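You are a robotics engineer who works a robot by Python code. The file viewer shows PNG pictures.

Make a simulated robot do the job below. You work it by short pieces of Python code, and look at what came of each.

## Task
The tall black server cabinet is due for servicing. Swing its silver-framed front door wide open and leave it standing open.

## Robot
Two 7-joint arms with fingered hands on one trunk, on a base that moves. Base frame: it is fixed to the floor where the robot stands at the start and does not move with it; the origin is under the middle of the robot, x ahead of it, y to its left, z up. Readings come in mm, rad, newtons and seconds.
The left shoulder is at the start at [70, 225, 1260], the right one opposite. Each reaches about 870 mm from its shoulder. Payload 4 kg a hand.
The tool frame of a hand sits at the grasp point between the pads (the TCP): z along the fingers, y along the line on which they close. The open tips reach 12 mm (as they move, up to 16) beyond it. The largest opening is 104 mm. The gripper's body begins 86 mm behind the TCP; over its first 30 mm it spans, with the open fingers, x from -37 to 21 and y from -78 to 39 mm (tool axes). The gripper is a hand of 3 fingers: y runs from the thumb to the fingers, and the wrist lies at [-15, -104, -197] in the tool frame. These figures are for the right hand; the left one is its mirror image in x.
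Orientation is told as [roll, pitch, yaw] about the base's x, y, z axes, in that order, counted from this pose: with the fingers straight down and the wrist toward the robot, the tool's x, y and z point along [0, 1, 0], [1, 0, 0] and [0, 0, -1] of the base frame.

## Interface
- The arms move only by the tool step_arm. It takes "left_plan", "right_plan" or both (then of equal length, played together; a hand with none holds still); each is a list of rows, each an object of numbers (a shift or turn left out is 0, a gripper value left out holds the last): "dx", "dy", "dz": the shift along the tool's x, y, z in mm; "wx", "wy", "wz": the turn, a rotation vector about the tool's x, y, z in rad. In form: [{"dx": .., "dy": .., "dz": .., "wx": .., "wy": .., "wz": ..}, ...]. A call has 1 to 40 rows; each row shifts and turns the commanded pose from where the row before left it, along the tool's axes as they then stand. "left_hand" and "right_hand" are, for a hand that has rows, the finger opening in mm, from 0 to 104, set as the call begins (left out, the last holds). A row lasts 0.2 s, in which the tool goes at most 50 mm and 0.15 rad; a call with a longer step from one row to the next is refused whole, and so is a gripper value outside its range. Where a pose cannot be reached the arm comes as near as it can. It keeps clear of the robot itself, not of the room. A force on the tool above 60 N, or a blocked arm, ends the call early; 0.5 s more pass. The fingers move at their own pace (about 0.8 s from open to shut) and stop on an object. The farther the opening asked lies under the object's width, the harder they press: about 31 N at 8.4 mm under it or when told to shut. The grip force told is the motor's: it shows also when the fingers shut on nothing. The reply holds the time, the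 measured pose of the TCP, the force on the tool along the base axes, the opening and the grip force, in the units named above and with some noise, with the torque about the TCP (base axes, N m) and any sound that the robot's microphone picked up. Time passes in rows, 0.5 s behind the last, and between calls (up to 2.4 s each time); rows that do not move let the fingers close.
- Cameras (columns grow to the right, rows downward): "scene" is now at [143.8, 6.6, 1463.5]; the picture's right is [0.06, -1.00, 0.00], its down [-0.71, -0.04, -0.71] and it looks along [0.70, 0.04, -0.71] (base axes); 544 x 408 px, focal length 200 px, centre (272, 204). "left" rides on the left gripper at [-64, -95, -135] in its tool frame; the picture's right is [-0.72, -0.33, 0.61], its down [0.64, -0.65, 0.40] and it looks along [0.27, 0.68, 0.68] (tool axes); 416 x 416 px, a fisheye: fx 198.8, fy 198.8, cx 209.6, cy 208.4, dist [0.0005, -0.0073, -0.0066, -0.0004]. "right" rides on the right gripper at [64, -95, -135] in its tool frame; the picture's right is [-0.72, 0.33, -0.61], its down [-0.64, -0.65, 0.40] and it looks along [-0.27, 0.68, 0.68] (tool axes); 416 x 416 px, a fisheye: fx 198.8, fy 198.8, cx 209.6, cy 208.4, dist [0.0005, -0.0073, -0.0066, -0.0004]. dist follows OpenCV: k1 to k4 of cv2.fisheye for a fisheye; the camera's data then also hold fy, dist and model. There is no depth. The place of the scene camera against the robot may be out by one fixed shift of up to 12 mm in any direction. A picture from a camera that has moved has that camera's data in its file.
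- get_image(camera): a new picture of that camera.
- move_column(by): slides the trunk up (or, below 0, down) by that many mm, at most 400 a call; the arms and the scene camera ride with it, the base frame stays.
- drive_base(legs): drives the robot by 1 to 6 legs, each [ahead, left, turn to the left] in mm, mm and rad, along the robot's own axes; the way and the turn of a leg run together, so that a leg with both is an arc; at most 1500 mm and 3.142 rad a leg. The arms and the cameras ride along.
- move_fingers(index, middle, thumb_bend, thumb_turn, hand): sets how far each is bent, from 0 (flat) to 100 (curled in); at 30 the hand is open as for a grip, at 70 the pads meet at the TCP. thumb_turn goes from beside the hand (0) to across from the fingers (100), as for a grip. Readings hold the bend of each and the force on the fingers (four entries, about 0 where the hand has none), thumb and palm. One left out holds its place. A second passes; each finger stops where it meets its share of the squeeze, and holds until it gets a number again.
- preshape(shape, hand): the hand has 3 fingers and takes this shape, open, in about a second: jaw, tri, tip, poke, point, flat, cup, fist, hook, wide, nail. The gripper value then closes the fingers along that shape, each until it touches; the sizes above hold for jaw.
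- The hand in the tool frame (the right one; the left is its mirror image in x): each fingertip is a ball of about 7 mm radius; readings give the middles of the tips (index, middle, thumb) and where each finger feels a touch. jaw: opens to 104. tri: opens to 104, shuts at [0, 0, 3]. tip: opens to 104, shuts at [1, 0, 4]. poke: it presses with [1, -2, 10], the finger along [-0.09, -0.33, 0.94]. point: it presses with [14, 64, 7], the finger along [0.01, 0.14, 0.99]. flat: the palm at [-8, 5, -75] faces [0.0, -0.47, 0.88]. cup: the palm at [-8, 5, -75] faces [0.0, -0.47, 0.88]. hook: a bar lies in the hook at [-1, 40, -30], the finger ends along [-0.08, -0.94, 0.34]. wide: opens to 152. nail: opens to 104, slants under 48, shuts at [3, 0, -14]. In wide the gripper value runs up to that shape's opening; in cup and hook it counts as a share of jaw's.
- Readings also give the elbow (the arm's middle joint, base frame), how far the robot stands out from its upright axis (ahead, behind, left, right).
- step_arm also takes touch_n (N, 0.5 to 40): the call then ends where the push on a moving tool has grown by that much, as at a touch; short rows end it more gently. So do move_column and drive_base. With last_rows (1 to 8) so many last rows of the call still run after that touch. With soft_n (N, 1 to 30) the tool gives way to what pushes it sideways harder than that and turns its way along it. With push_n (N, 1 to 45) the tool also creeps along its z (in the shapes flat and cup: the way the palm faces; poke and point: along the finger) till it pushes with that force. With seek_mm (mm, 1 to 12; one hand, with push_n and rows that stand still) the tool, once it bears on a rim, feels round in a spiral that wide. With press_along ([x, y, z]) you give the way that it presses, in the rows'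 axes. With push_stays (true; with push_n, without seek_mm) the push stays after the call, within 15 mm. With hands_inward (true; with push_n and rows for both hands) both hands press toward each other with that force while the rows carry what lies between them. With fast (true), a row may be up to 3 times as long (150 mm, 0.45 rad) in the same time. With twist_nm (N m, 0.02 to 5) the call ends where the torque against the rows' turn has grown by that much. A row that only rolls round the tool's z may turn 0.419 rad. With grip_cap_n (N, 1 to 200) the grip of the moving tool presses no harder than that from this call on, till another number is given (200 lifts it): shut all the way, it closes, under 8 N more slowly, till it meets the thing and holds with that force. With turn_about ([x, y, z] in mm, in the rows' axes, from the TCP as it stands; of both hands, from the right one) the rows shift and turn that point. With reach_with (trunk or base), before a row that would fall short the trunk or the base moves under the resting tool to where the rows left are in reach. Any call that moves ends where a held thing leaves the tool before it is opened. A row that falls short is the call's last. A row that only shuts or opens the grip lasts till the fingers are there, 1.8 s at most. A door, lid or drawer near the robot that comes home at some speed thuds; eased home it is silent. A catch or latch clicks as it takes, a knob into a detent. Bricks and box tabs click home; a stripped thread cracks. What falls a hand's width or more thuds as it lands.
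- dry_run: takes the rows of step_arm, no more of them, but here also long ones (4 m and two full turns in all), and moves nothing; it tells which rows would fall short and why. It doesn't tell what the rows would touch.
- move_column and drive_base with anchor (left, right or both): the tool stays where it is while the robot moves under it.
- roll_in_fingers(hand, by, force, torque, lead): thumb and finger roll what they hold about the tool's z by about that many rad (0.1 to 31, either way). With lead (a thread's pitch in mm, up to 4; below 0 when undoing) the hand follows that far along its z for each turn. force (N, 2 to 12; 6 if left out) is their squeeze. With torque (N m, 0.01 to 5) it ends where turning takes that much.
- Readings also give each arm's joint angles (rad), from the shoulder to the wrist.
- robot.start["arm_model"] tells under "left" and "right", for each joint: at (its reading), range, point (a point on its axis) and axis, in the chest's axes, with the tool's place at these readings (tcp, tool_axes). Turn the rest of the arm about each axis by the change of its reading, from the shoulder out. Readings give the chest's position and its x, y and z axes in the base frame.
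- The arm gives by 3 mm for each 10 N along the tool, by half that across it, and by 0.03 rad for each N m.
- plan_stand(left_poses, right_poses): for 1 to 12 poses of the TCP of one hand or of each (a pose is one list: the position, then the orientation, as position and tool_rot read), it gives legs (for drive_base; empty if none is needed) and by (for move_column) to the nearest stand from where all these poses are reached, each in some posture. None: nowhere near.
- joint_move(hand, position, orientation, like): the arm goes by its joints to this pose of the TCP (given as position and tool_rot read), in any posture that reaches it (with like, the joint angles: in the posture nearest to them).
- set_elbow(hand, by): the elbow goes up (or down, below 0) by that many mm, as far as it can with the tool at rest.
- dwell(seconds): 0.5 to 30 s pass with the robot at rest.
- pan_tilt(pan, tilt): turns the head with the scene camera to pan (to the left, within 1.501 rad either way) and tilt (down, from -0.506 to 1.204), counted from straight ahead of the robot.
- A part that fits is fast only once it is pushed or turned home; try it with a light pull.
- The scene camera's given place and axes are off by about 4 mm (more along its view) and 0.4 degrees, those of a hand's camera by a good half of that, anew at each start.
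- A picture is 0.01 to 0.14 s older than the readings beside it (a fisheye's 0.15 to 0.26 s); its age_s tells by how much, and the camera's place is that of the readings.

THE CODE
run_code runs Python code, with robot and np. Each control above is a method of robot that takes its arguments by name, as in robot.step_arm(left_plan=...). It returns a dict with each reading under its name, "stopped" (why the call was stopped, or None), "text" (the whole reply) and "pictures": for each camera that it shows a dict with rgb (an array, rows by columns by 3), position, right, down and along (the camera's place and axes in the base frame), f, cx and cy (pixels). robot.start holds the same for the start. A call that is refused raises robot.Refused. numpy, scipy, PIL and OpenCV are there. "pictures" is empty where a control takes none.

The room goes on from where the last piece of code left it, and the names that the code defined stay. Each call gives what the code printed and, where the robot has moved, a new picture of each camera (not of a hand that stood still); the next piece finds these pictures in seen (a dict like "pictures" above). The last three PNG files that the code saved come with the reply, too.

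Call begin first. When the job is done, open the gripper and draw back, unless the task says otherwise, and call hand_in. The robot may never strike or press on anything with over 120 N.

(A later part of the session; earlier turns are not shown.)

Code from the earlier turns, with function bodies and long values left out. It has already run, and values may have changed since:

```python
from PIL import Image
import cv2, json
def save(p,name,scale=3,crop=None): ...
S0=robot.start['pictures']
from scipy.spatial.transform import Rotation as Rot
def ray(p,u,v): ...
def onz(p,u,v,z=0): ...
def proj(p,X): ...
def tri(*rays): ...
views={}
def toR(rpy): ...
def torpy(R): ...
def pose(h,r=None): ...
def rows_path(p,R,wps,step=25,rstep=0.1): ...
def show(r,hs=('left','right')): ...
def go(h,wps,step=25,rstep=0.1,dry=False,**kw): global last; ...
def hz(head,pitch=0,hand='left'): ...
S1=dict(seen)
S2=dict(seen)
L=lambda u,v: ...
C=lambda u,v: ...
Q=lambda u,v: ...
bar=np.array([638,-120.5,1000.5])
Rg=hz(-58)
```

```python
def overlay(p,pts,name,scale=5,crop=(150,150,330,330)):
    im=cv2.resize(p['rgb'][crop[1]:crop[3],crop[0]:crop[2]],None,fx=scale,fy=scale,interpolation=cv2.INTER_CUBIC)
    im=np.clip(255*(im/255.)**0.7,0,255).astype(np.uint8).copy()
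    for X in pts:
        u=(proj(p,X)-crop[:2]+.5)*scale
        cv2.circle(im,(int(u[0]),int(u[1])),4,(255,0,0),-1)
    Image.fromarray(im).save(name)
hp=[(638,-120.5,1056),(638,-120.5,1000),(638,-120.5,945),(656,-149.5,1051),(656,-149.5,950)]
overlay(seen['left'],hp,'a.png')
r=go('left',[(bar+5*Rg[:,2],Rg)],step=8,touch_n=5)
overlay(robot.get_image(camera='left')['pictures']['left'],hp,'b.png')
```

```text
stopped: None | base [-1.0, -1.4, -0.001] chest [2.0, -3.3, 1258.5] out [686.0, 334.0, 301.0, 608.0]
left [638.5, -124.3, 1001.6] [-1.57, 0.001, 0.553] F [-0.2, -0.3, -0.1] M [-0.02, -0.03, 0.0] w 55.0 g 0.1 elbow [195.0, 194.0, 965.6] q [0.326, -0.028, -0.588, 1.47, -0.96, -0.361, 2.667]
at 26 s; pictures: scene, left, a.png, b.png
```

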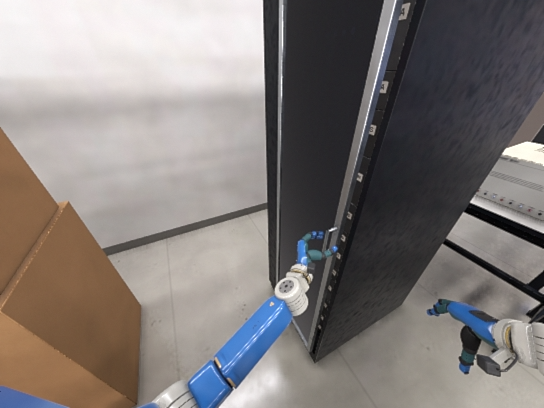

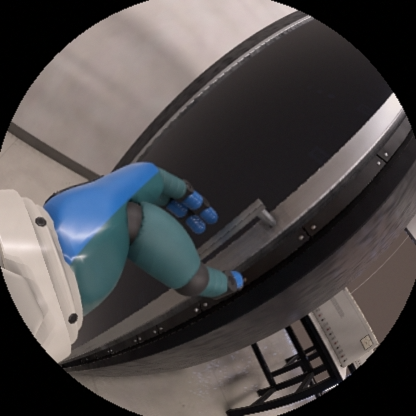

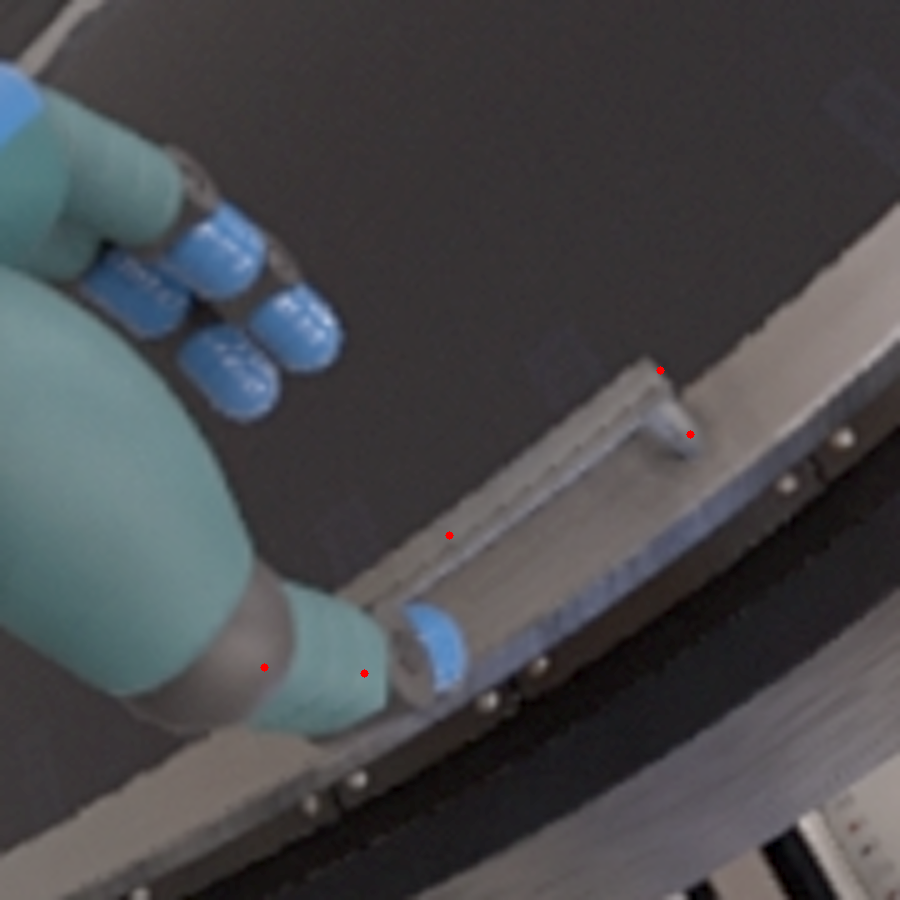

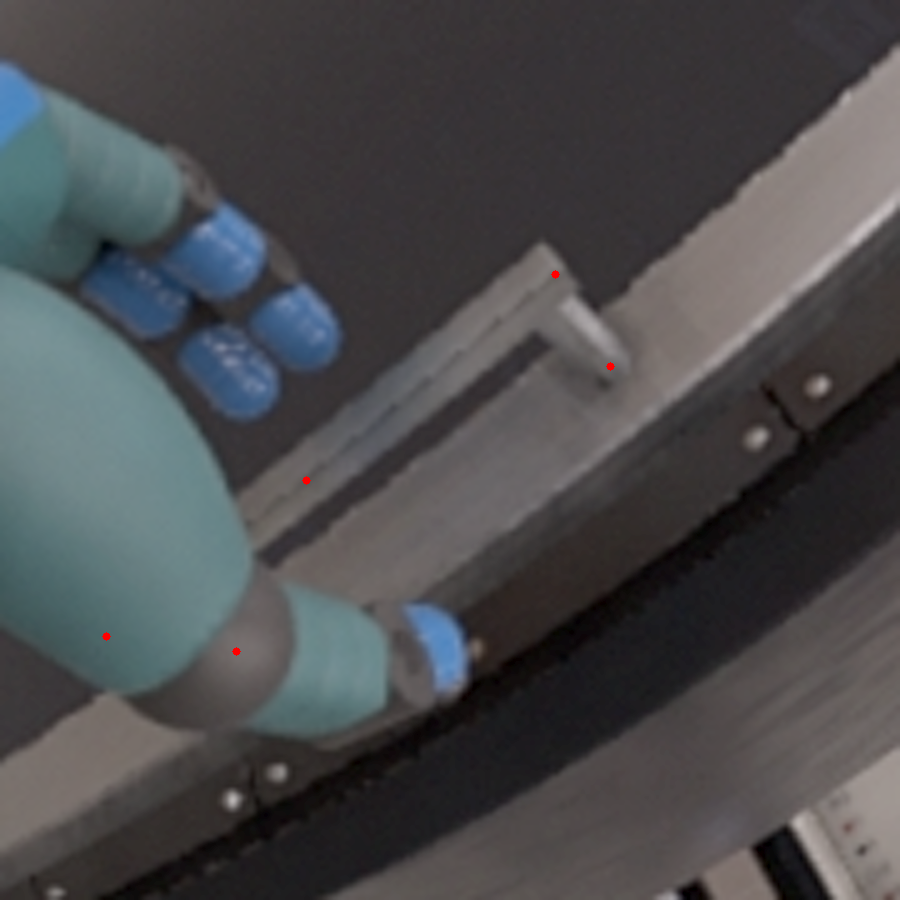

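```python
r=robot.step_arm(left_plan=[dict(dy=1.5,dz=1.0)]+[dict(dx=0)]*6,left_hand=0); last=r
print(r['text'])
```

```text
clock: 28.4
left_position: [640.6, -124.7, 999.8]
left_tool_rot: [-1.569, 0.0, 0.553]
left_force: [0.3, -0.2, 0.0]
left_mean force: [-0.1, 0.24, -0.11]
left_moment: [-0.02, -0.01, 0.0]
left_gripper_width: 8.1
left_grasp_force: 0.0
left_shape: jaw
left_bend: [69.0, 66.0, 66.0, 100.0]
left_finger forces: [0.1, 0.0, 0.0, 0.0, 0.0, 0.1]
left_fingertips: [[-5.1, 7.2, 3.6], [11.5, 13.2, 4.3], [0.4, -12.8, 2.7]]
left_joint angles: [0.335, -0.024, -0.592, 1.459, -0.97, -0.365, 2.688]
left_elbow: [197.9, 194.0, 966.2]
right_position: [399.5, -379.2, 949.2]
right_tool_rot: [-0.001, 0.003, 0.002]
right_force: [0.2, -0.1, 0.0]
right_mean force: [-0.12, 0.26, 0.26]
right_moment: [0.0, 0.01, 0.01]
right_gripper_width: 103.8
right_grasp_force: 0.1
right_shape: jaw
right_bend: [30.0, 30.0, 30.0, 97.0]
right_finger forces: [0.1, 0.0, 0.1, 0.0, 0.0, 0.0]
right_fingertips: [[6.6, 58.2, 3.0], [-11.2, 58.7, 5.1], [-0.5, -59.8, 2.4]]
right_joint angles: [0.499, 1.943, -1.152, 2.374, -2.669, 0.534, -1.716]
right_elbow: [92.4, -533.5, 1358.9]
left joints allow a turn about the tool's z of: [0.0, -2.793]
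trunk travel left (down, up): [-675.0, 265.0]
robot x, y, heading: [-1.0, -1.4, -0.001]
stands out: [673.0, 334.0, 301.0, 609.0]
chest position: [2.1, -3.4, 1258.7]
chest axes: [[1.0, 0.0, -0.0018], [0.0, 1.0, 0.0019], [0.0018, -0.0019, 1.0]]
head pan, tilt: [0.098, 0.599]
at 28 s; pictures: scene, left
```

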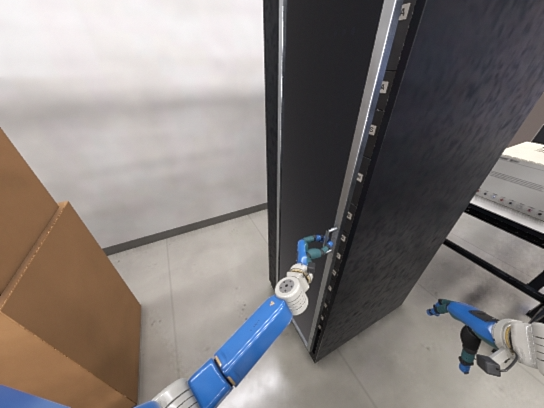

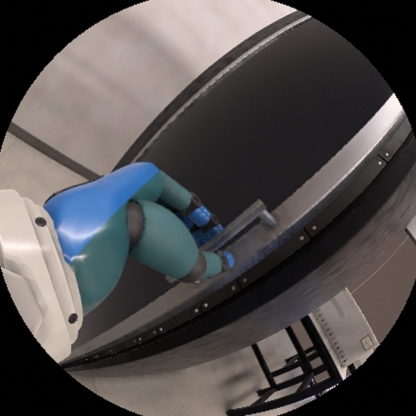

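```python
r=robot.dwell(seconds=1.0); last=r
print('\n'.join(l for l in r['text'].split('\n') if not l.startswith('right')))
overlay(robot.get_image(camera='left')['pictures']['left'],hp,'b.png')
```

```text
clock: 29.4
left_position: [639.6, -126.9, 1000.3]
left_tool_rot: [-1.574, -0.003, 0.562]
left_force: [-1.3, -2.9, 0.6]
left_mean force: [-0.51, -1.24, 0.2]
left_moment: [-0.08, 0.08, 0.05]
left_gripper_width: 0.0
left_grasp_force: 30.6
left_shape: jaw
left_bend: [71.0, 73.0, 70.0, 100.0]
left_finger forces: [23.8, 3.4, 0.0, 0.1, 30.1, 0.1]
left_fingertips: [[-5.5, 2.7, 3.4], [12.4, -0.4, -0.2], [-0.2, -5.2, 2.2]]
left_touch: [[-4.8, 2.0, -4.6], [9.7, 0.9, -4.5], [0.5, -3.3, -6.2]]
left_joint angles: [0.333, -0.03, -0.595, 1.457, -1.004, -0.37, 2.716]
left_elbow: [199.0, 194.3, 965.6]
trunk travel left (down, up): [-675.0, 265.0]
robot x, y, heading: [-1.0, -1.4, -0.001]
stands out: [666.0, 334.0, 301.0, 610.0]
chest position: [1.3, -4.2, 1259.8]
chest axes: [[1.0, -0.0001, -0.0015], [0.0001, 1.0, 0.003], [0.0015, -0.003, 1.0]]
head pan, tilt: [0.098, 0.599]
at 29 s; pictures: scene, left, b.png
```

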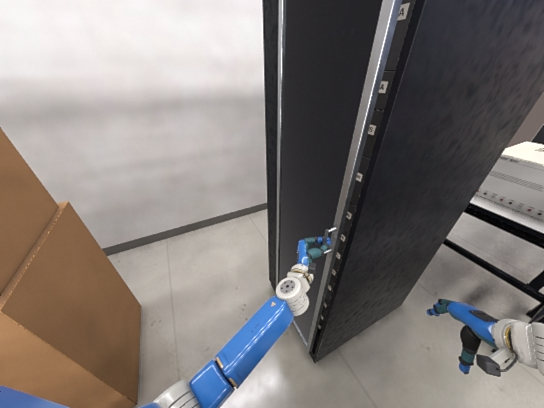

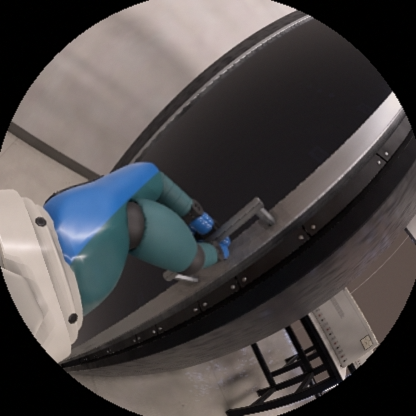

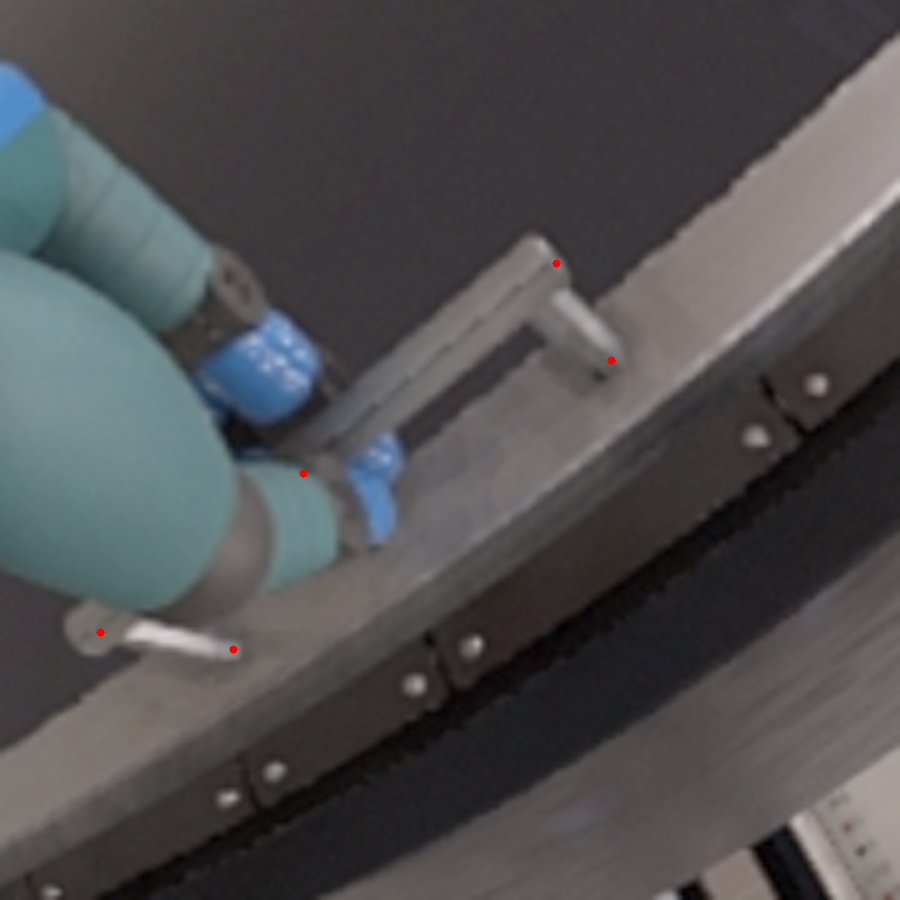

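```python
H=np.array([1030,62,0.])
pg,Rg0=pose('left')
def Rz(a): return Rot.from_euler('z',np.radians(a)).as_matrix()
def arc(p,R,H,angs,k=1.0):
    return [(H+Rz(-a)@(p-H),Rz(-a*k)@R) for a in angs]
for k in (1,0.5):
    go('left',arc(pg,Rg0,H,range(5,71,5),k),step=50,dry=True)
r=go('left',arc(pg,Rg0,H,np.arange(0.5,10.1,0.5),0.7),step=50,soft_n=8)
print('\n'.join(l for l in r['text'].split('\n') if not l.startswith('right')))
```

```text
left hand would fall short: row 11, 12, 13, 14 (row 11: the arm is stretched; short by 29.0 mm and 0.07 rad; no clear posture reaches the last pose from here; it does with the base 141.0 mm ahead and 141.0 to the left and the trunk moved by -150.0; with reach_with the robot looks for a place from which the rows are in reach)
left fingertips at the last pose, as now bent (base frame): [[720.0, 362.0, 1005.0], [721.0, 366.0, 987.0], [716.0, 368.0, 999.0]]
left hand would fall short: row 13, 14 (row 13: the arm is stretched; short by 17.0 mm and 0.017 rad; the last pose is in reach with the trunk moved by -250.0 mm; with reach_with the robot looks for a place from which the rows are in reach)
left fingertips at the last pose, as now bent (base frame): [[724.0, 362.0, 1005.0], [722.0, 366.0, 987.0], [717.0, 364.0, 999.0]]
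stopped: None | base [-1.0, -1.4, -0.001] chest [-0.8, -3.2, 1259.7] out [639.0, 334.0, 354.0, 609.0]
left [609.8, -56.5, 1001.4] [-1.578, 0.0, 0.462] F [-8.7, -3.5, -0.6] M [-0.13, 0.07, 0.11] w 0.0 g 31.3 elbow [182.4, 286.3, 963.8] q [0.271, 0.255, -0.642, 1.679, -0.728, -0.309, 2.651]
clock: 33.9
left_position: [609.8, -56.5, 1001.4]
left_tool_rot: [-1.578, 0.0, 0.462]
left_force: [-8.7, -3.5, -0.6]
left_moment: [-0.13, 0.07, 0.11]
left_gripper_width: 0.0
left_grasp_force: 31.3
left_shape: jaw
left_bend: [71.0, 73.0, 70.0, 100.0]
left_finger forces: [23.0, 0.0, 0.0, 0.0, 33.8, 0.0]
left_fingertips: [[-5.5, 2.7, 3.4], [12.0, -1.0, 0.7], [-0.4, -5.1, 2.2]]
left_touch: [[-5.1, 1.6, -4.2], -, [-0.2, -4.2, -6.9]]
left_joint angles: [0.271, 0.255, -0.642, 1.679, -0.728, -0.309, 2.651]
left_elbow: [182.4, 286.3, 963.8]
left joints allow a turn about the tool's z of: [0.175, -3.316]
trunk travel left (down, up): [-675.0, 265.0]
robot x, y, heading: [-1.0, -1.4, -0.001]
stands out: [639.0, 334.0, 354.0, 609.0]
chest position: [-0.8, -3.2, 1259.7]
chest axes: [[1.0, 0.0, 0.0002], [0.0, 1.0, 0.0024], [-0.0002, -0.0024, 1.0]]
head pan, tilt: [0.098, 0.599]
at 34 s; pictures: scene, left
```

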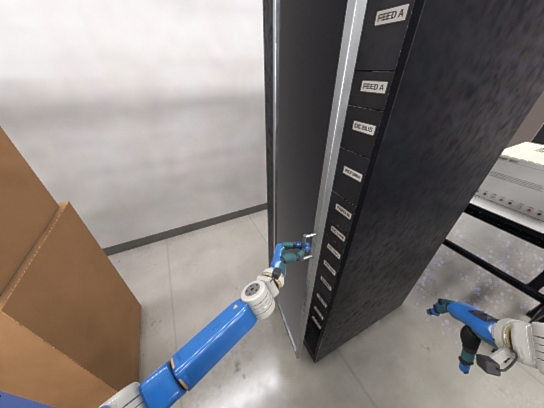

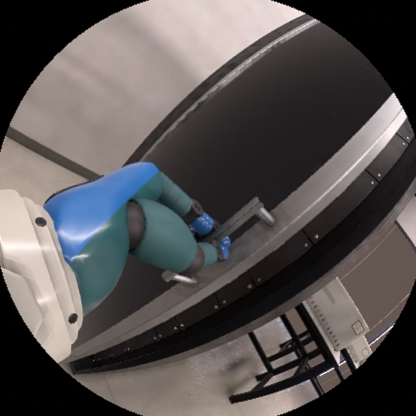

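```python
track=[pg.copy(),pose('left')[0]]
H=np.array([1042,42,0.])
for j in range(2):
    p,R=pose('left')
    r=go('left',arc(p,R,H,np.arange(1,12.1,1),0.7),step=50,soft_n=6)
    track.append(pose('left')[0]); print(r['left_finger forces'],np.linalg.norm((track[-1]-H)[:2]))
    if r['stopped'] or np.linalg.norm(r['left_force'])>20: break
```

```text
stopped: None | base [-1.0, -1.4, -0.001] chest [-0.3, -1.8, 1257.8] out [616.0, 334.0, 436.0, 608.0]
left [586.3, 34.1, 1001.2] [-1.582, 0.003, 0.431] F [-8.2, -1.7, -0.5] M [-0.08, 0.1, 0.07] w 0.0 g 31.1 elbow [148.2, 361.7, 976.1] q [0.161, 0.494, -0.569, 1.831, -0.581, -0.201, 2.655]
[10.8, 0.0, 0.0, 0.1, 32.0, 0.0] 455.7684719240681
stopped: None | base [-1.0, -1.4, -0.001] chest [0.2, -1.1, 1258.4] out [611.0, 334.0, 494.0, 607.0]
left [581.7, 131.5, 1001.5] [-1.577, -0.003, 0.411] F [-10.5, -1.0, 0.1] M [0.0, -0.01, 0.11] w 0.0 g 30.9 elbow [120.0, 413.0, 1004.9] q [0.073, 0.677, -0.433, 1.836, -0.464, -0.009, 2.679]
[5.6, 0.0, 0.0, 0.0, 6.1, 0.1] 468.92039836202474
at 40 s; pictures: scene, left
```

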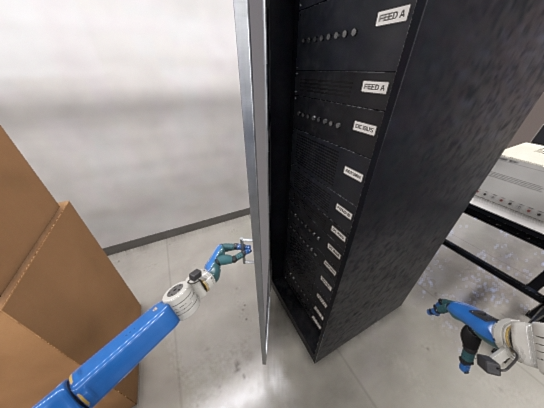

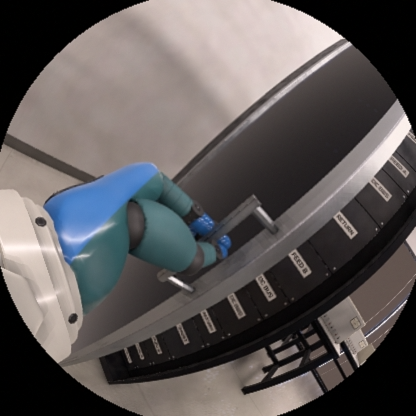

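```python
S3=dict(seen)
from scipy.optimize import least_squares
def fit(T):
    T=np.array(T)[:,:2]
    s=least_squares(lambda c:np.linalg.norm(T-c[:2],axis=1)-c[2],[1040,60,440]); return s.x,s.fun
print(fit(track))
print('\n'.join(l for l in last['text'].split('\n') if not l.startswith('right')))
save(S3['scene'],'a.png',5,(200,200,350,380))
overlay(S3['left'],[],'b.png')
```

```text
(array([1087.841,  109.964,  506.754]), array([ 0.222, -0.559,  0.492, -0.155]))
clock: 39.7
left_position: [581.7, 131.5, 1001.5]
left_tool_rot: [-1.577, -0.003, 0.411]
left_force: [-10.5, -1.0, 0.1]
left_moment: [0.0, -0.01, 0.11]
left_gripper_width: 0.0
left_grasp_force: 30.9
left_shape: jaw
left_bend: [71.0, 73.0, 70.0, 100.0]
left_finger forces: [5.6, 0.0, 0.0, 0.0, 6.1, 0.1]
left_fingertips: [[-6.3, -0.5, 2.8], [11.2, -0.9, -0.2], [0.8, -5.2, 2.1]]
left_touch: [[-6.8, 2.1, -14.6], -, [-0.2, -8.9, -17.2]]
left_joint angles: [0.073, 0.677, -0.433, 1.836, -0.464, -0.009, 2.679]
left_elbow: [120.0, 413.0, 1004.9]
left joints allow a turn about the tool's z of: [6.283, -1.047]
trunk travel left (down, up): [-675.0, 265.0]
robot x, y, heading: [-1.0, -1.4, -0.001]
stands out: [611.0, 334.0, 494.0, 607.0]
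chest position: [0.2, -1.1, 1258.4]
chest axes: [[1.0, 0.0, 0.0008], [0.0, 1.0, 0.0005], [-0.0008, -0.0005, 1.0]]
head pan, tilt: [0.098, 0.599]
at 40 s; pictures: a.png, b.png
```

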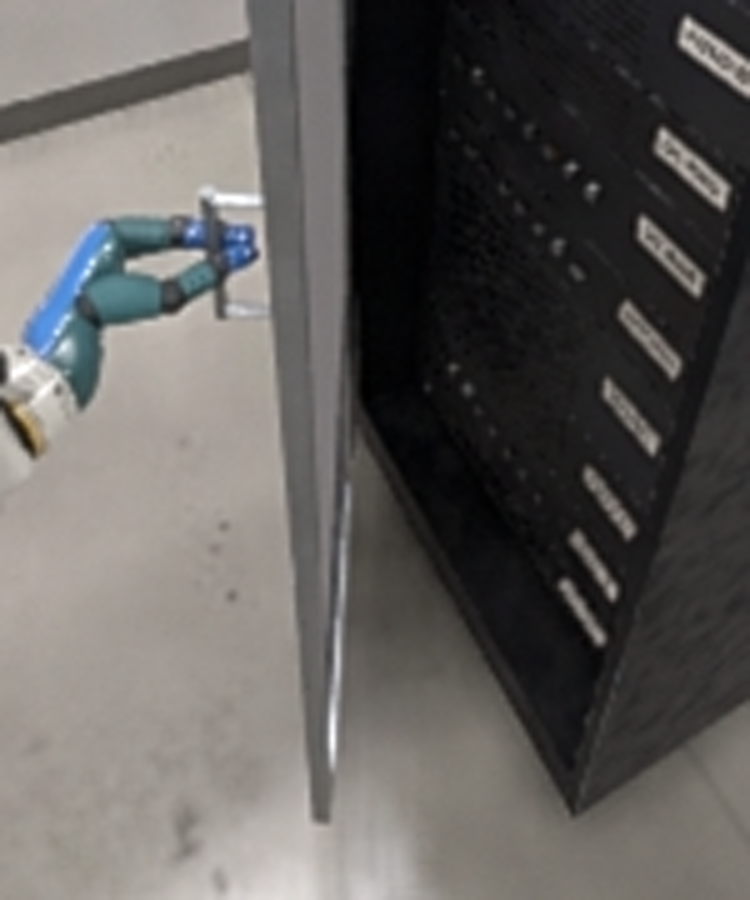

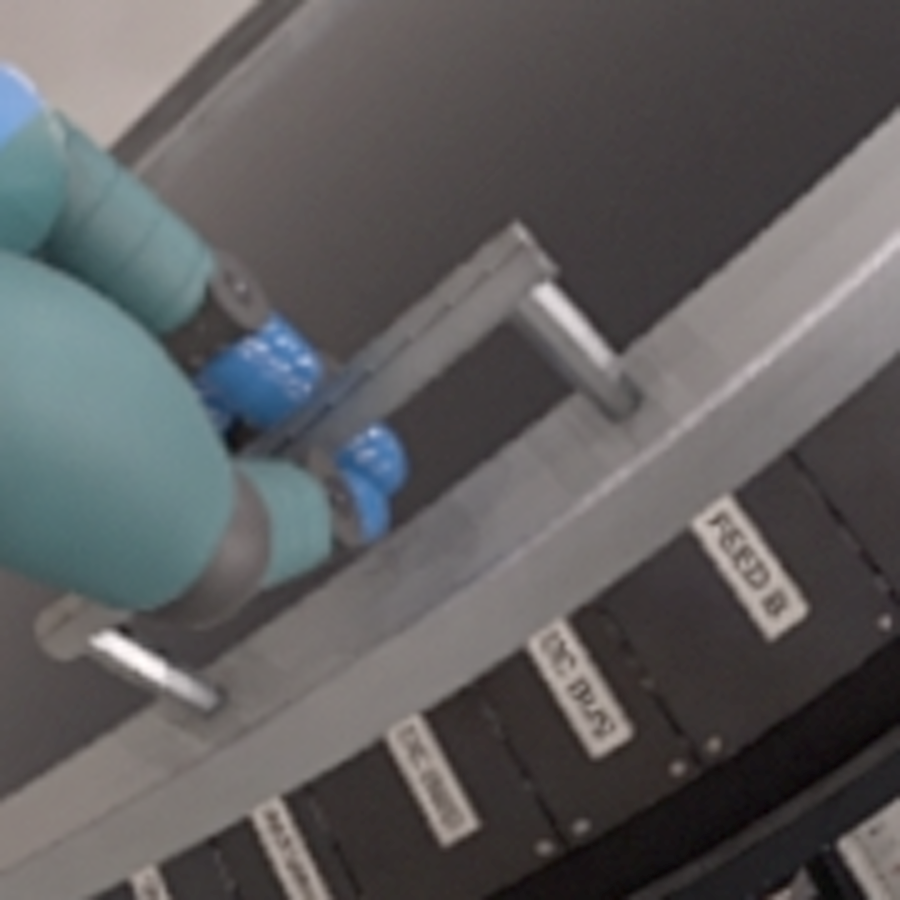

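```python
L=lambda u,v: ray(S3['left'],150+u/5-.5,150+v/5-.5)
C=lambda u,v: ray(S3['scene'],200+u/5-.5,200+v/5-.5)
print('top',tri(L(532,255),C(207,194)))
print('bot',tri(L(68,628),C(222,316)))
def onzr(r_,z): o,d=r_; return o+d*(z-o[2])/d[2]
print('foot1',onzr(L(625,400),1051.5),'foot2',onzr(L(217,700),950),onzr(L(532,255),1056.5),onzr(L(68,628),945))
for z in (40,70,100):
    print(z,onzr(C(311,823),z),onzr(C(331,823),z),onzr(C(358,440),z))
print('cab near',onzr(C(577,815),0),'cab far',onzr(C(360,425),0))
save(S3['left'],'a.png',3)
```

```text
top (array([ 576.081,  144.516, 1055.2  ]), [1.2378782336697771, 1.2378782336695824])
bot (array([575.493, 144.807, 945.193]), [0.36348528477035263, 0.36348528477040387])
foot1 [ 560.759  121.886 1051.5  ] foot2 [575.329 110.305 950.   ] [ 546.532  159.438 1056.5  ] [575.188 144.73  945.   ]
40 [579.994 112.649  40.   ] [582.28   89.204  40.   ] [1079.13   107.609   40.   ]
70 [570.999 110.49   70.   ] [573.238  87.533  70.   ] [1059.748  105.555   70.   ]
100 [562.004 108.331 100.   ] [564.196  85.862 100.   ] [1040.365  103.501  100.   ]
cab near [ 631.283 -205.55     0.   ] cab far [1132.469  109.809    0.   ]
at 40 s; pictures: a.png
```

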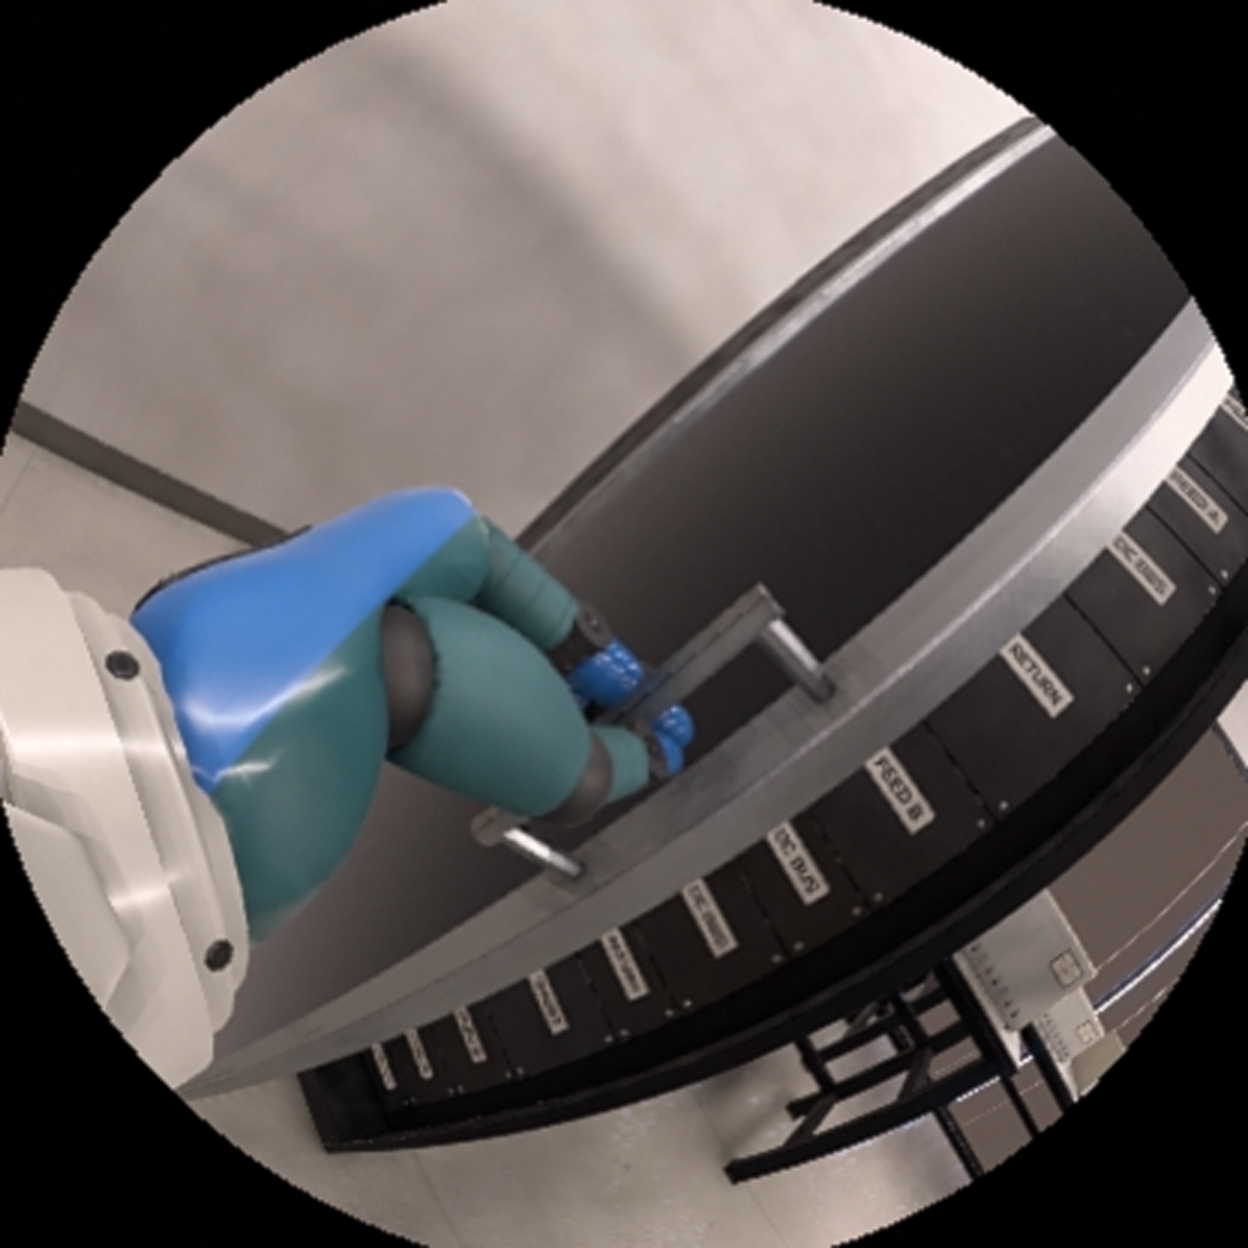

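```python
H=np.array([1100,128,0.])
p,R=pose('left')
d=go('left',arc(p,R,H,np.arange(2,30.1,2),0.5),step=50,dry=True)
for j in range(2):
    p,R=pose('left')
    r=go('left',arc(p,R,H,np.arange(1,14.1,1),0.5),step=50,soft_n=6)
    track.append(pose('left')[0]); print(r['left_finger forces'],r.get('left_touch'),np.linalg.norm((track[-1]-H)[:2]))
    if r['stopped'] or np.linalg.norm(r['left_force'])>20: break
```

```text
every row is in reach
left fingertips at the last pose, as now bent (base frame): [[657.0, 386.0, 1007.0], [655.0, 389.0, 990.0], [652.0, 387.0, 1000.0]]
stopped: None | base [-1.0, -1.4, -0.001] chest [1.4, -0.8, 1259.3] out [630.0, 333.0, 541.0, 606.0]
left [597.3, 257.0, 1001.3] [-1.576, 0.001, 0.309] F [-1.1, 0.9, 0.9] M [0.01, 0.07, -0.02] w 0.0 g 30.8 elbow [127.8, 466.9, 1054.7] q [0.094, 0.888, -0.323, 1.583, -0.309, 0.403, 2.735]
[10.2, 0.0, 0.0, 0.0, 3.0, 0.0] [[-7.3, 4.0, -16.1], None, [-0.2, -6.5, -17.3]] 518.987755154204
stopped: None | base [-1.0, -1.4, -0.001] chest [1.8, -0.9, 1259.3] out [680.0, 333.0, 610.0, 606.0]
left [642.4, 376.0, 1000.7] [-1.572, -0.001, 0.192] F [0.1, 1.0, 1.6] M [0.03, 0.08, -0.04] w 0.0 g 31.2 elbow [209.0, 463.4, 1092.5] q [0.412, 0.929, -0.414, 0.922, -0.279, 0.965, 2.784]
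[9.2, 0.0, 0.0, 0.0, 3.5, 0.0] [[-7.2, 4.7, -17.0], None, [0.2, -4.9, -19.6]] 520.4822379294034
at 46 s; pictures: scene, left
```

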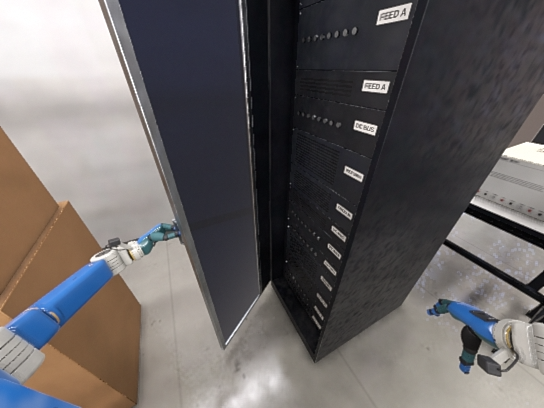

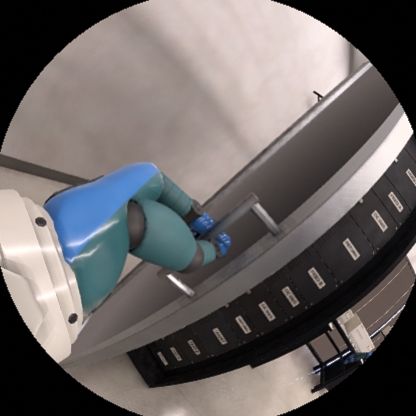

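```python
S4=dict(seen)
p,R=pose('left')
b=p+R@np.array([0,0,-17])
R1=Rz(-8)@R
p1=b+R1@np.array([0,0,13])
go('left',[(p1,R1)],step=3,rstep=0.03)
r=robot.step_arm(left_plan=[dict(dz=0),dict(dz=-2),dict(dz=-2),dict(dz=0),dict(dz=0),dict(dz=0)],left_hand=36); last=r; show(r,('left',)); print(r['left_finger forces'],r['left_fingertips'])
```

```text
stopped: None | base [-1.0, -1.4, -0.001] chest [3.7, 0.4, 1259.2] out [684.0, 333.0, 629.0, 607.0]
left [641.7, 376.3, 1001.2] [-1.575, -0.001, 0.053] F [2.9, -1.3, 1.2] M [0.01, 0.06, -0.02] w 0.0 g 30.8 elbow [253.2, 443.2, 1102.8] q [0.576, 0.88, -0.49, 0.63, -0.323, 1.243, 2.784]
stopped: None | base [-1.0, -1.4, -0.001] chest [2.6, -0.1, 1259.1] out [700.0, 333.0, 632.0, 606.0]
left [640.2, 382.4, 1000.5] [-1.576, -0.005, 0.053] F [0.2, 0.1, 0.1] M [0.02, 0.01, 0.0] w 36.5 g 0.0 elbow [254.3, 445.5, 1104.8] q [0.578, 0.88, -0.489, 0.621, -0.323, 1.251, 2.779]
[0.0, 0.0, 0.0, 0.0, 0.0, 0.0] [[-5.9, 24.7, 4.2], [12.1, 24.9, 4.2], [-0.1, -25.7, 2.6]]
at 51 s; pictures: scene, left
```

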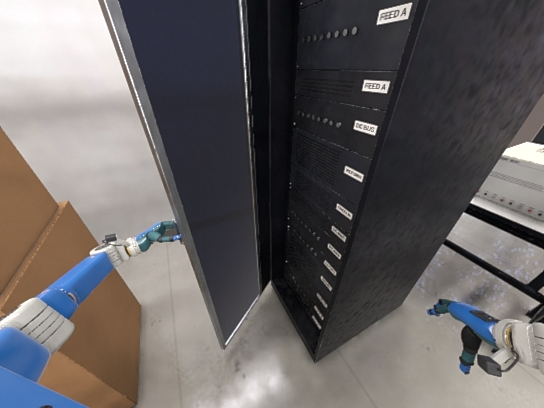

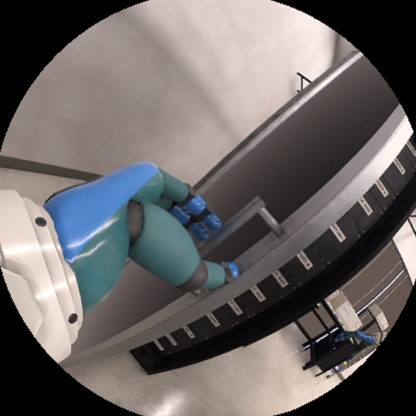

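```python
p,R=pose('left')
wp=[(p-38*R[:,2],R),([570,425,1000],hz(-70)),([490,400,1000],hz(-40))]
d=go('left',wp,step=15,dry=True)
if 'every row' in d['text']:
    go('left',wp[:1],step=8,touch_n=6)
    if not last['stopped']: go('left',wp[1:],step=15,rstep=0.08)
```

```text
left hand would fall short: row 3 (row 3: the arm is stretched; short by 10.0 mm and 0.0 rad; another posture of the arm reaches the last pose; with reach_with the robot looks for a place from which the rows are in reach)
left fingertips at the last pose, as now bent (base frame): [[509.0, 416.0, 1006.0], [509.0, 416.0, 989.0], [475.0, 378.0, 1000.0]]
at 51 s; pictures: scene
```

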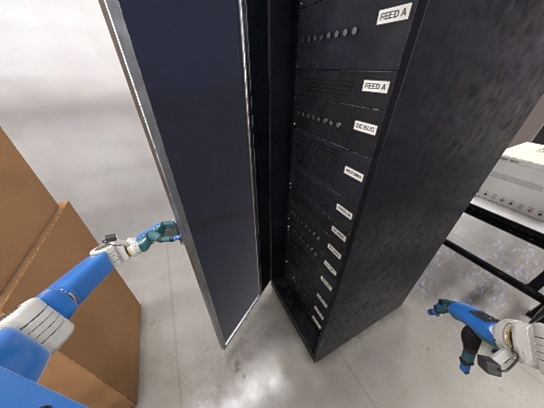

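```python
wp=[(p-15*R[:,2],Rz(4)@R),(p-38*R[:,2]+[-8,0,0],Rz(12)@R),([570,425,1000],hz(-65)),([490,400,1000],hz(-40))]
d=go('left',wp,step=8,dry=True)
if 'every row' in d['text']:
    go('left',wp[:2],step=8,rstep=0.04,touch_n=6)
    if not last['stopped']: go('left',wp[2:],step=15,rstep=0.08)
```

```text
every row is in reach
left fingertips at the last pose, as now bent (base frame): [[509.0, 416.0, 1006.0], [509.0, 416.0, 989.0], [475.0, 378.0, 1000.0]]
stopped: None | base [-1.0, -1.4, -0.001] chest [2.4, 0.1, 1259.1] out [682.0, 333.0, 646.0, 605.0]
left [630.7, 421.3, 999.5] [-1.579, -0.004, 0.258] F [-0.7, 0.0, -0.2] M [0.01, 0.01, -0.02] w 36.5 g 0.0 elbow [197.2, 472.7, 1096.3] q [0.367, 0.963, -0.377, 0.881, -0.236, 0.993, 2.761]
stopped: None | base [-1.0, -1.4, -0.001] chest [0.9, -1.2, 1259.3] out [519.0, 334.0, 504.0, 606.0]
left [489.1, 397.5, 999.3] [-1.564, 0.001, 0.878] F [0.2, 0.5, 0.7] M [0.02, 0.0, -0.05] w 36.5 g 0.0 elbow [-46.9, 418.3, 1032.3] q [-0.473, 0.667, 0.148, 1.95, -0.115, 0.089, 2.375]
at 56 s; pictures: scene, left
```

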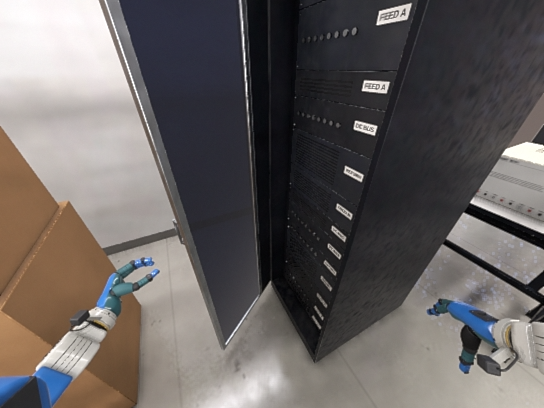

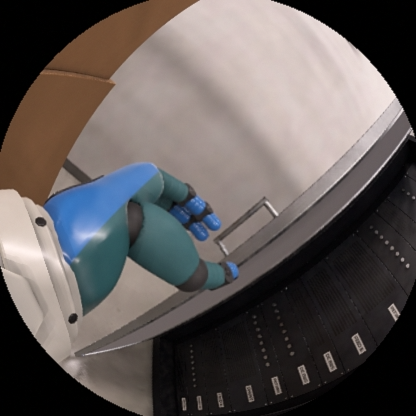

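```python
r=robot.set_elbow(hand='right',by=-400); last=r; show(r,('right',))
Rt=hz(37,20,'right')
go('right',[([430,-260,900],Rt)],dry=True)
```

```text
stopped: None | base [-1.0, -1.4, -0.001] chest [1.2, -1.3, 1259.3] out [520.0, 334.0, 504.0, 606.0]
right [399.5, -381.5, 948.8] [-0.004, 0.002, 0.0] F [0.3, -0.1, 0.4] M [-0.04, 0.01, 0.0] w 103.8 g 0.1 elbow [93.8, -530.3, 1360.7] q [0.499, 1.943, -1.152, 2.368, -2.663, 0.531, -1.721]
every row is in reach
right fingertips at the last pose, as now bent (base frame): [[468.0, -302.0, 906.0], [465.0, -305.0, 889.0], [395.0, -210.0, 901.0]]
at 57 s; pictures: scene
```

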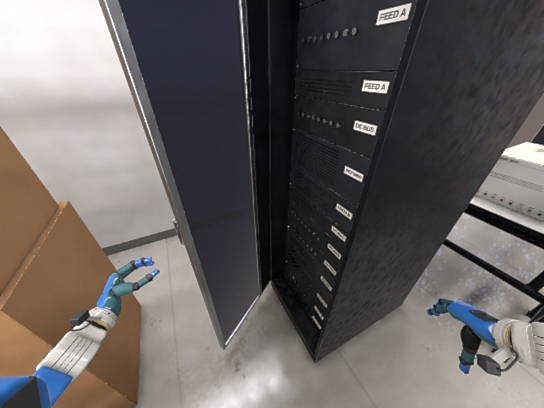

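```python
AM=robot.start['arm_model']
def fk(h,q,r=None):
    r=r or last
    m=AM[h]; pts=[np.array(x,float) for x in m['point']]; ax=[np.array(x,float) for x in m['axis']]
    t=np.array(m['tcp'],float); T=np.array(m['tool_axes'],float).T
    for i in range(7):
        Q_=Rot.from_rotvec(ax[i]/np.linalg.norm(ax[i])*(q[i]-m['at'][i])).as_matrix(); o=pts[i]
        for j in range(i+1,7): pts[j]=o+Q_@(pts[j]-o); ax[j]=Q_@ax[j]
        t=o+Q_@(t-o); T=Q_@T
    c=np.array(r['chest position']); A=np.array(r['chest axes']).T
    return c+A@t,A@T,[c+A@x for x in pts]
qn=np.array(last['right_joint angles'])
print(fk('right',qn)[0])
for qt in ([-0.45,0.2,0.0,1.6,-0.5,0.2,-1.7],[-0.45,0.25,0.0,1.7,-1.2,0.4,-1.0]):
    qt=np.array(qt)
    print('--')
    for a in np.linspace(0,1,6):
        t,T,P=fk('right',qn+(qt-qn)*a); print(t,'elbow',P[3],'wrist',P[5],'z',T[:,2],'y',T[:,1])
```

```text
[ 397.192 -383.05   951.286]
--
[ 397.192 -383.05   951.286] elbow [  90.893 -533.215 1358.949] wrist [ 292.643 -397.924 1148.467] z [ 0.001 -0.002 -1.   ] y [1.    0.001 0.001]
[ 413.509 -263.484  905.553] elbow [ 125.494 -544.66  1254.507] wrist [ 333.389 -364.395 1088.391] z [-0.121  0.53  -0.839] y [ 0.959 -0.156 -0.237]
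[ 444.084 -169.976  912.259] elbow [ 118.029 -523.361 1143.496] wrist [ 354.554 -337.008 1031.073] z [-0.018  0.931 -0.366] y [ 0.806 -0.203 -0.556]
[ 494.58  -159.579  932.135] elbow [  74.764 -469.491 1048.508] wrist [ 352.603 -328.214  970.041] z [0.362 0.91  0.202] y [ 0.568 -0.044 -0.822]
[ 520.778 -245.659  897.053] elbow [  11.283 -387.198  986.607] wrist [ 315.082 -333.526  896.402] z [0.801 0.365 0.474] y [ 0.391  0.28  -0.877]
[ 445.691 -363.869  775.586] elbow [ -51.847 -284.648  965.951] wrist [ 228.196 -329.139  814.598] z [ 0.882 -0.412  0.228] y [ 0.441  0.551 -0.709]
--
[ 397.192 -383.05   951.286] elbow [  90.893 -533.215 1358.949] wrist [ 292.643 -397.924 1148.467] z [ 0.001 -0.002 -1.   ] y [1.    0.001 0.001]
[ 419.048 -272.324  906.926] elbow [ 124.572 -544.853 1257.575] wrist [ 329.932 -361.495 1091.694] z [-0.076  0.498 -0.864] y [ 0.957 -0.208 -0.204]
[ 444.572 -184.275  901.466] elbow [ 117.426 -525.726 1149.426] wrist [ 349.345 -332.131 1039.679] z [ 0.023  0.886 -0.463] y [ 0.777 -0.308 -0.549]
[ 480.64  -158.626  910.116] elbow [  75.121 -475.697 1055.836] wrist [ 349.124 -322.743  986.282] z [0.355 0.934 0.036] y [ 0.472 -0.146 -0.869]
[ 502.978 -209.856  888.408] elbow [  12.081 -398.173  993.153] wrist [ 318.283 -331.58   921.622] z [0.775 0.536 0.335] y [ 0.219  0.269 -0.938]
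[ 460.116 -307.329  808.242] elbow [ -52.374 -300.214  969.612] wrist [ 241.979 -338.814  846.415] z [ 0.964 -0.142  0.224] y [ 0.26   0.675 -0.69 ]
at 57 s; pictures: none, as the robot has not moved
```

```python
qt=np.array([-0.7,0.22,0.0,1.9,-1.2,0.4,-1.0])
t,T,P=fk('right',qt); print(t,P[3],max(fk('right',qn+(qt-qn)*a)[0][0] for a in np.linspace(0,1,11)))
try:
    r=robot.joint_move(hand='right',position=t.tolist(),orientation=torpy(T).tolist(),like=qt.tolist()); last=r; show(r)
except robot.Refused as e: print('refused',e)
wp=[([460,300,1000],hz(-30)),([480,200,1030],hz(-10))]
d=go('left',wp,dry=True)
```

```text
[ 377.656 -303.922  823.188] [-127.282 -279.174 1005.29 ] 432.00630296689434
stopped: None | base [-1.0, -1.4, -0.001] chest [0.7, 1.0, 1259.2] out [519.0, 334.0, 504.0, 416.0]
left [488.5, 399.6, 1000.8] [-1.565, 0.002, 0.877] F [0.3, -0.1, 0.2] M [0.0, -0.03, 0.04] w 36.5 g 0.0 elbow [-48.9, 420.1, 1031.8] q [-0.471, 0.667, 0.147, 1.946, -0.115, 0.089, 2.375]
right [378.4, -303.6, 823.6] [-1.83, 0.761, 1.199] F [0.9, 0.4, 0.9] M [0.02, 0.03, 0.01] w 103.8 g 0.1 elbow [-128.4, -278.9, 1009.1] q [-0.705, 0.229, 0.0, 1.902, -1.175, 0.398, -1.019]
every row is in reach
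left fingertips at the last pose, as now bent (base frame): [[489.0, 223.0, 1035.0], [489.0, 223.0, 1018.0], [479.0, 173.0, 1029.0]]
at 61 s; pictures: scene, right
```

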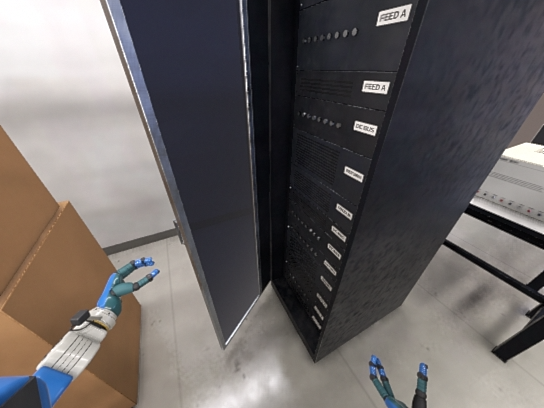

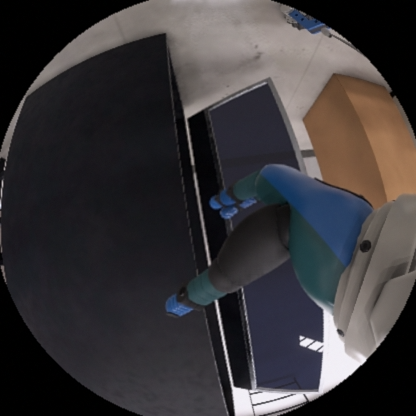

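```python
wp=[([440,340,930],hz(-37,5)),([380,260,820],hz(-37,10))]
d=go('left',wp,dry=True)
if 'every row' in d['text']:
    go('left',wp,step=20)
    show(last,())
    r=robot.step_arm(right_plan=[dict(dz=0)]*5,right_hand=4); last=r
    show(r)
```

```text
every row is in reach
left fingertips at the last pose, as now bent (base frame): [[401.0, 275.0, 824.0], [398.0, 277.0, 807.0], [368.0, 236.0, 818.0]]
stopped: None | base [-1.0, -1.4, -0.001] chest [0.1, -0.3, 1259.3] out [409.0, 334.0, 347.0, 417.0]
left [379.9, 259.5, 820.2] [-1.401, -0.005, 0.926] F [0.1, 0.3, 0.6] M [0.0, -0.02, -0.01] w 36.5 g 0.2 elbow [-115.8, 238.9, 994.8] q [-0.677, 0.087, 0.0, 1.805, -0.449, 0.33, 2.007]
stopped: None | base [-1.0, -1.4, -0.001] chest [0.1, -0.3, 1259.3] out [409.0, 334.0, 347.0, 417.0]
stopped: None | base [-1.0, -1.4, -0.001] chest [0.1, 0.0, 1259.3] out [409.0, 334.0, 347.0, 417.0]
left [379.0, 259.0, 819.6] [-1.401, -0.005, 0.926] F [0.3, -0.9, 0.0] M [-0.02, 0.02, -0.01] w 36.5 g 0.0 elbow [-115.8, 238.9, 994.8] q [-0.677, 0.087, 0.0, 1.803, -0.449, 0.33, 2.005]
right [377.4, -305.0, 822.2] [-1.828, 0.76, 1.201] F [0.1, -0.1, 0.0] M [-0.01, -0.02, -0.01] w 4.2 g 0.0 elbow [-128.4, -278.9, 1009.1] q [-0.703, 0.229, 0.0, 1.899, -1.173, 0.4, -1.019]
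at 69 s; pictures: scene, right, left
```

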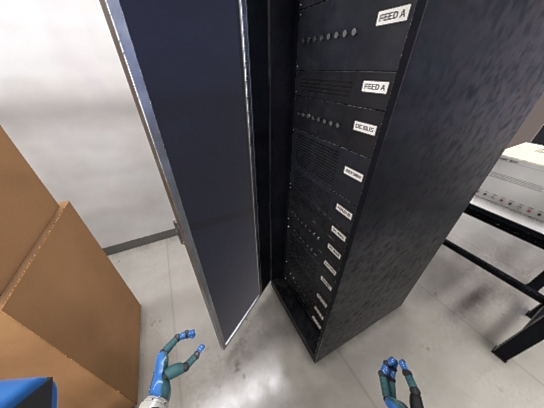

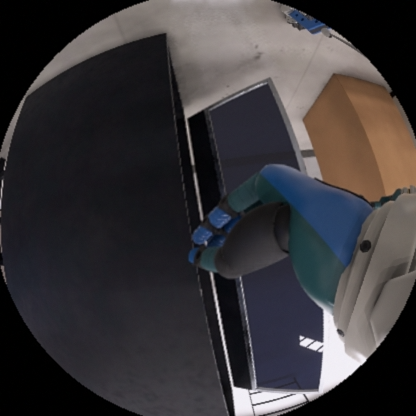

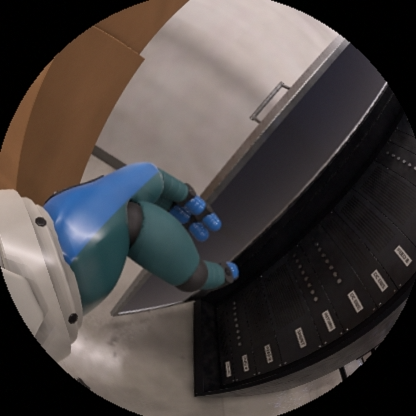

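```python
S5=dict(seen)
r=robot.drive_base(legs=[[40,0,0.558],[110,0,0]]); last=r; show(r)
last=robot.pan_tilt(pan=0,tilt=0.75)
```

```text
stopped: None | base [135.4, 72.6, 0.556] chest [132.4, 70.1, 1260.1] out [408.0, 345.0, 348.0, 417.0]
left [315.1, 492.8, 819.4] [-1.397, -0.006, 1.488] F [1.2, 0.1, 0.1] M [-0.02, 0.03, 0.03] w 36.5 g 0.0 elbow [-88.6, 209.5, 992.8] q [-0.677, 0.089, 0.0, 1.803, -0.449, 0.33, 2.007]
right [614.5, 13.9, 823.9] [-1.829, 0.759, 1.763] F [-0.4, -0.8, -0.2] M [0.01, 0.05, -0.03] w 4.2 g 0.1 elbow [173.5, -235.1, 1008.5] q [-0.703, 0.23, 0.0, 1.901, -1.175, 0.4, -1.018]
at 73 s; pictures: scene, right, left
```

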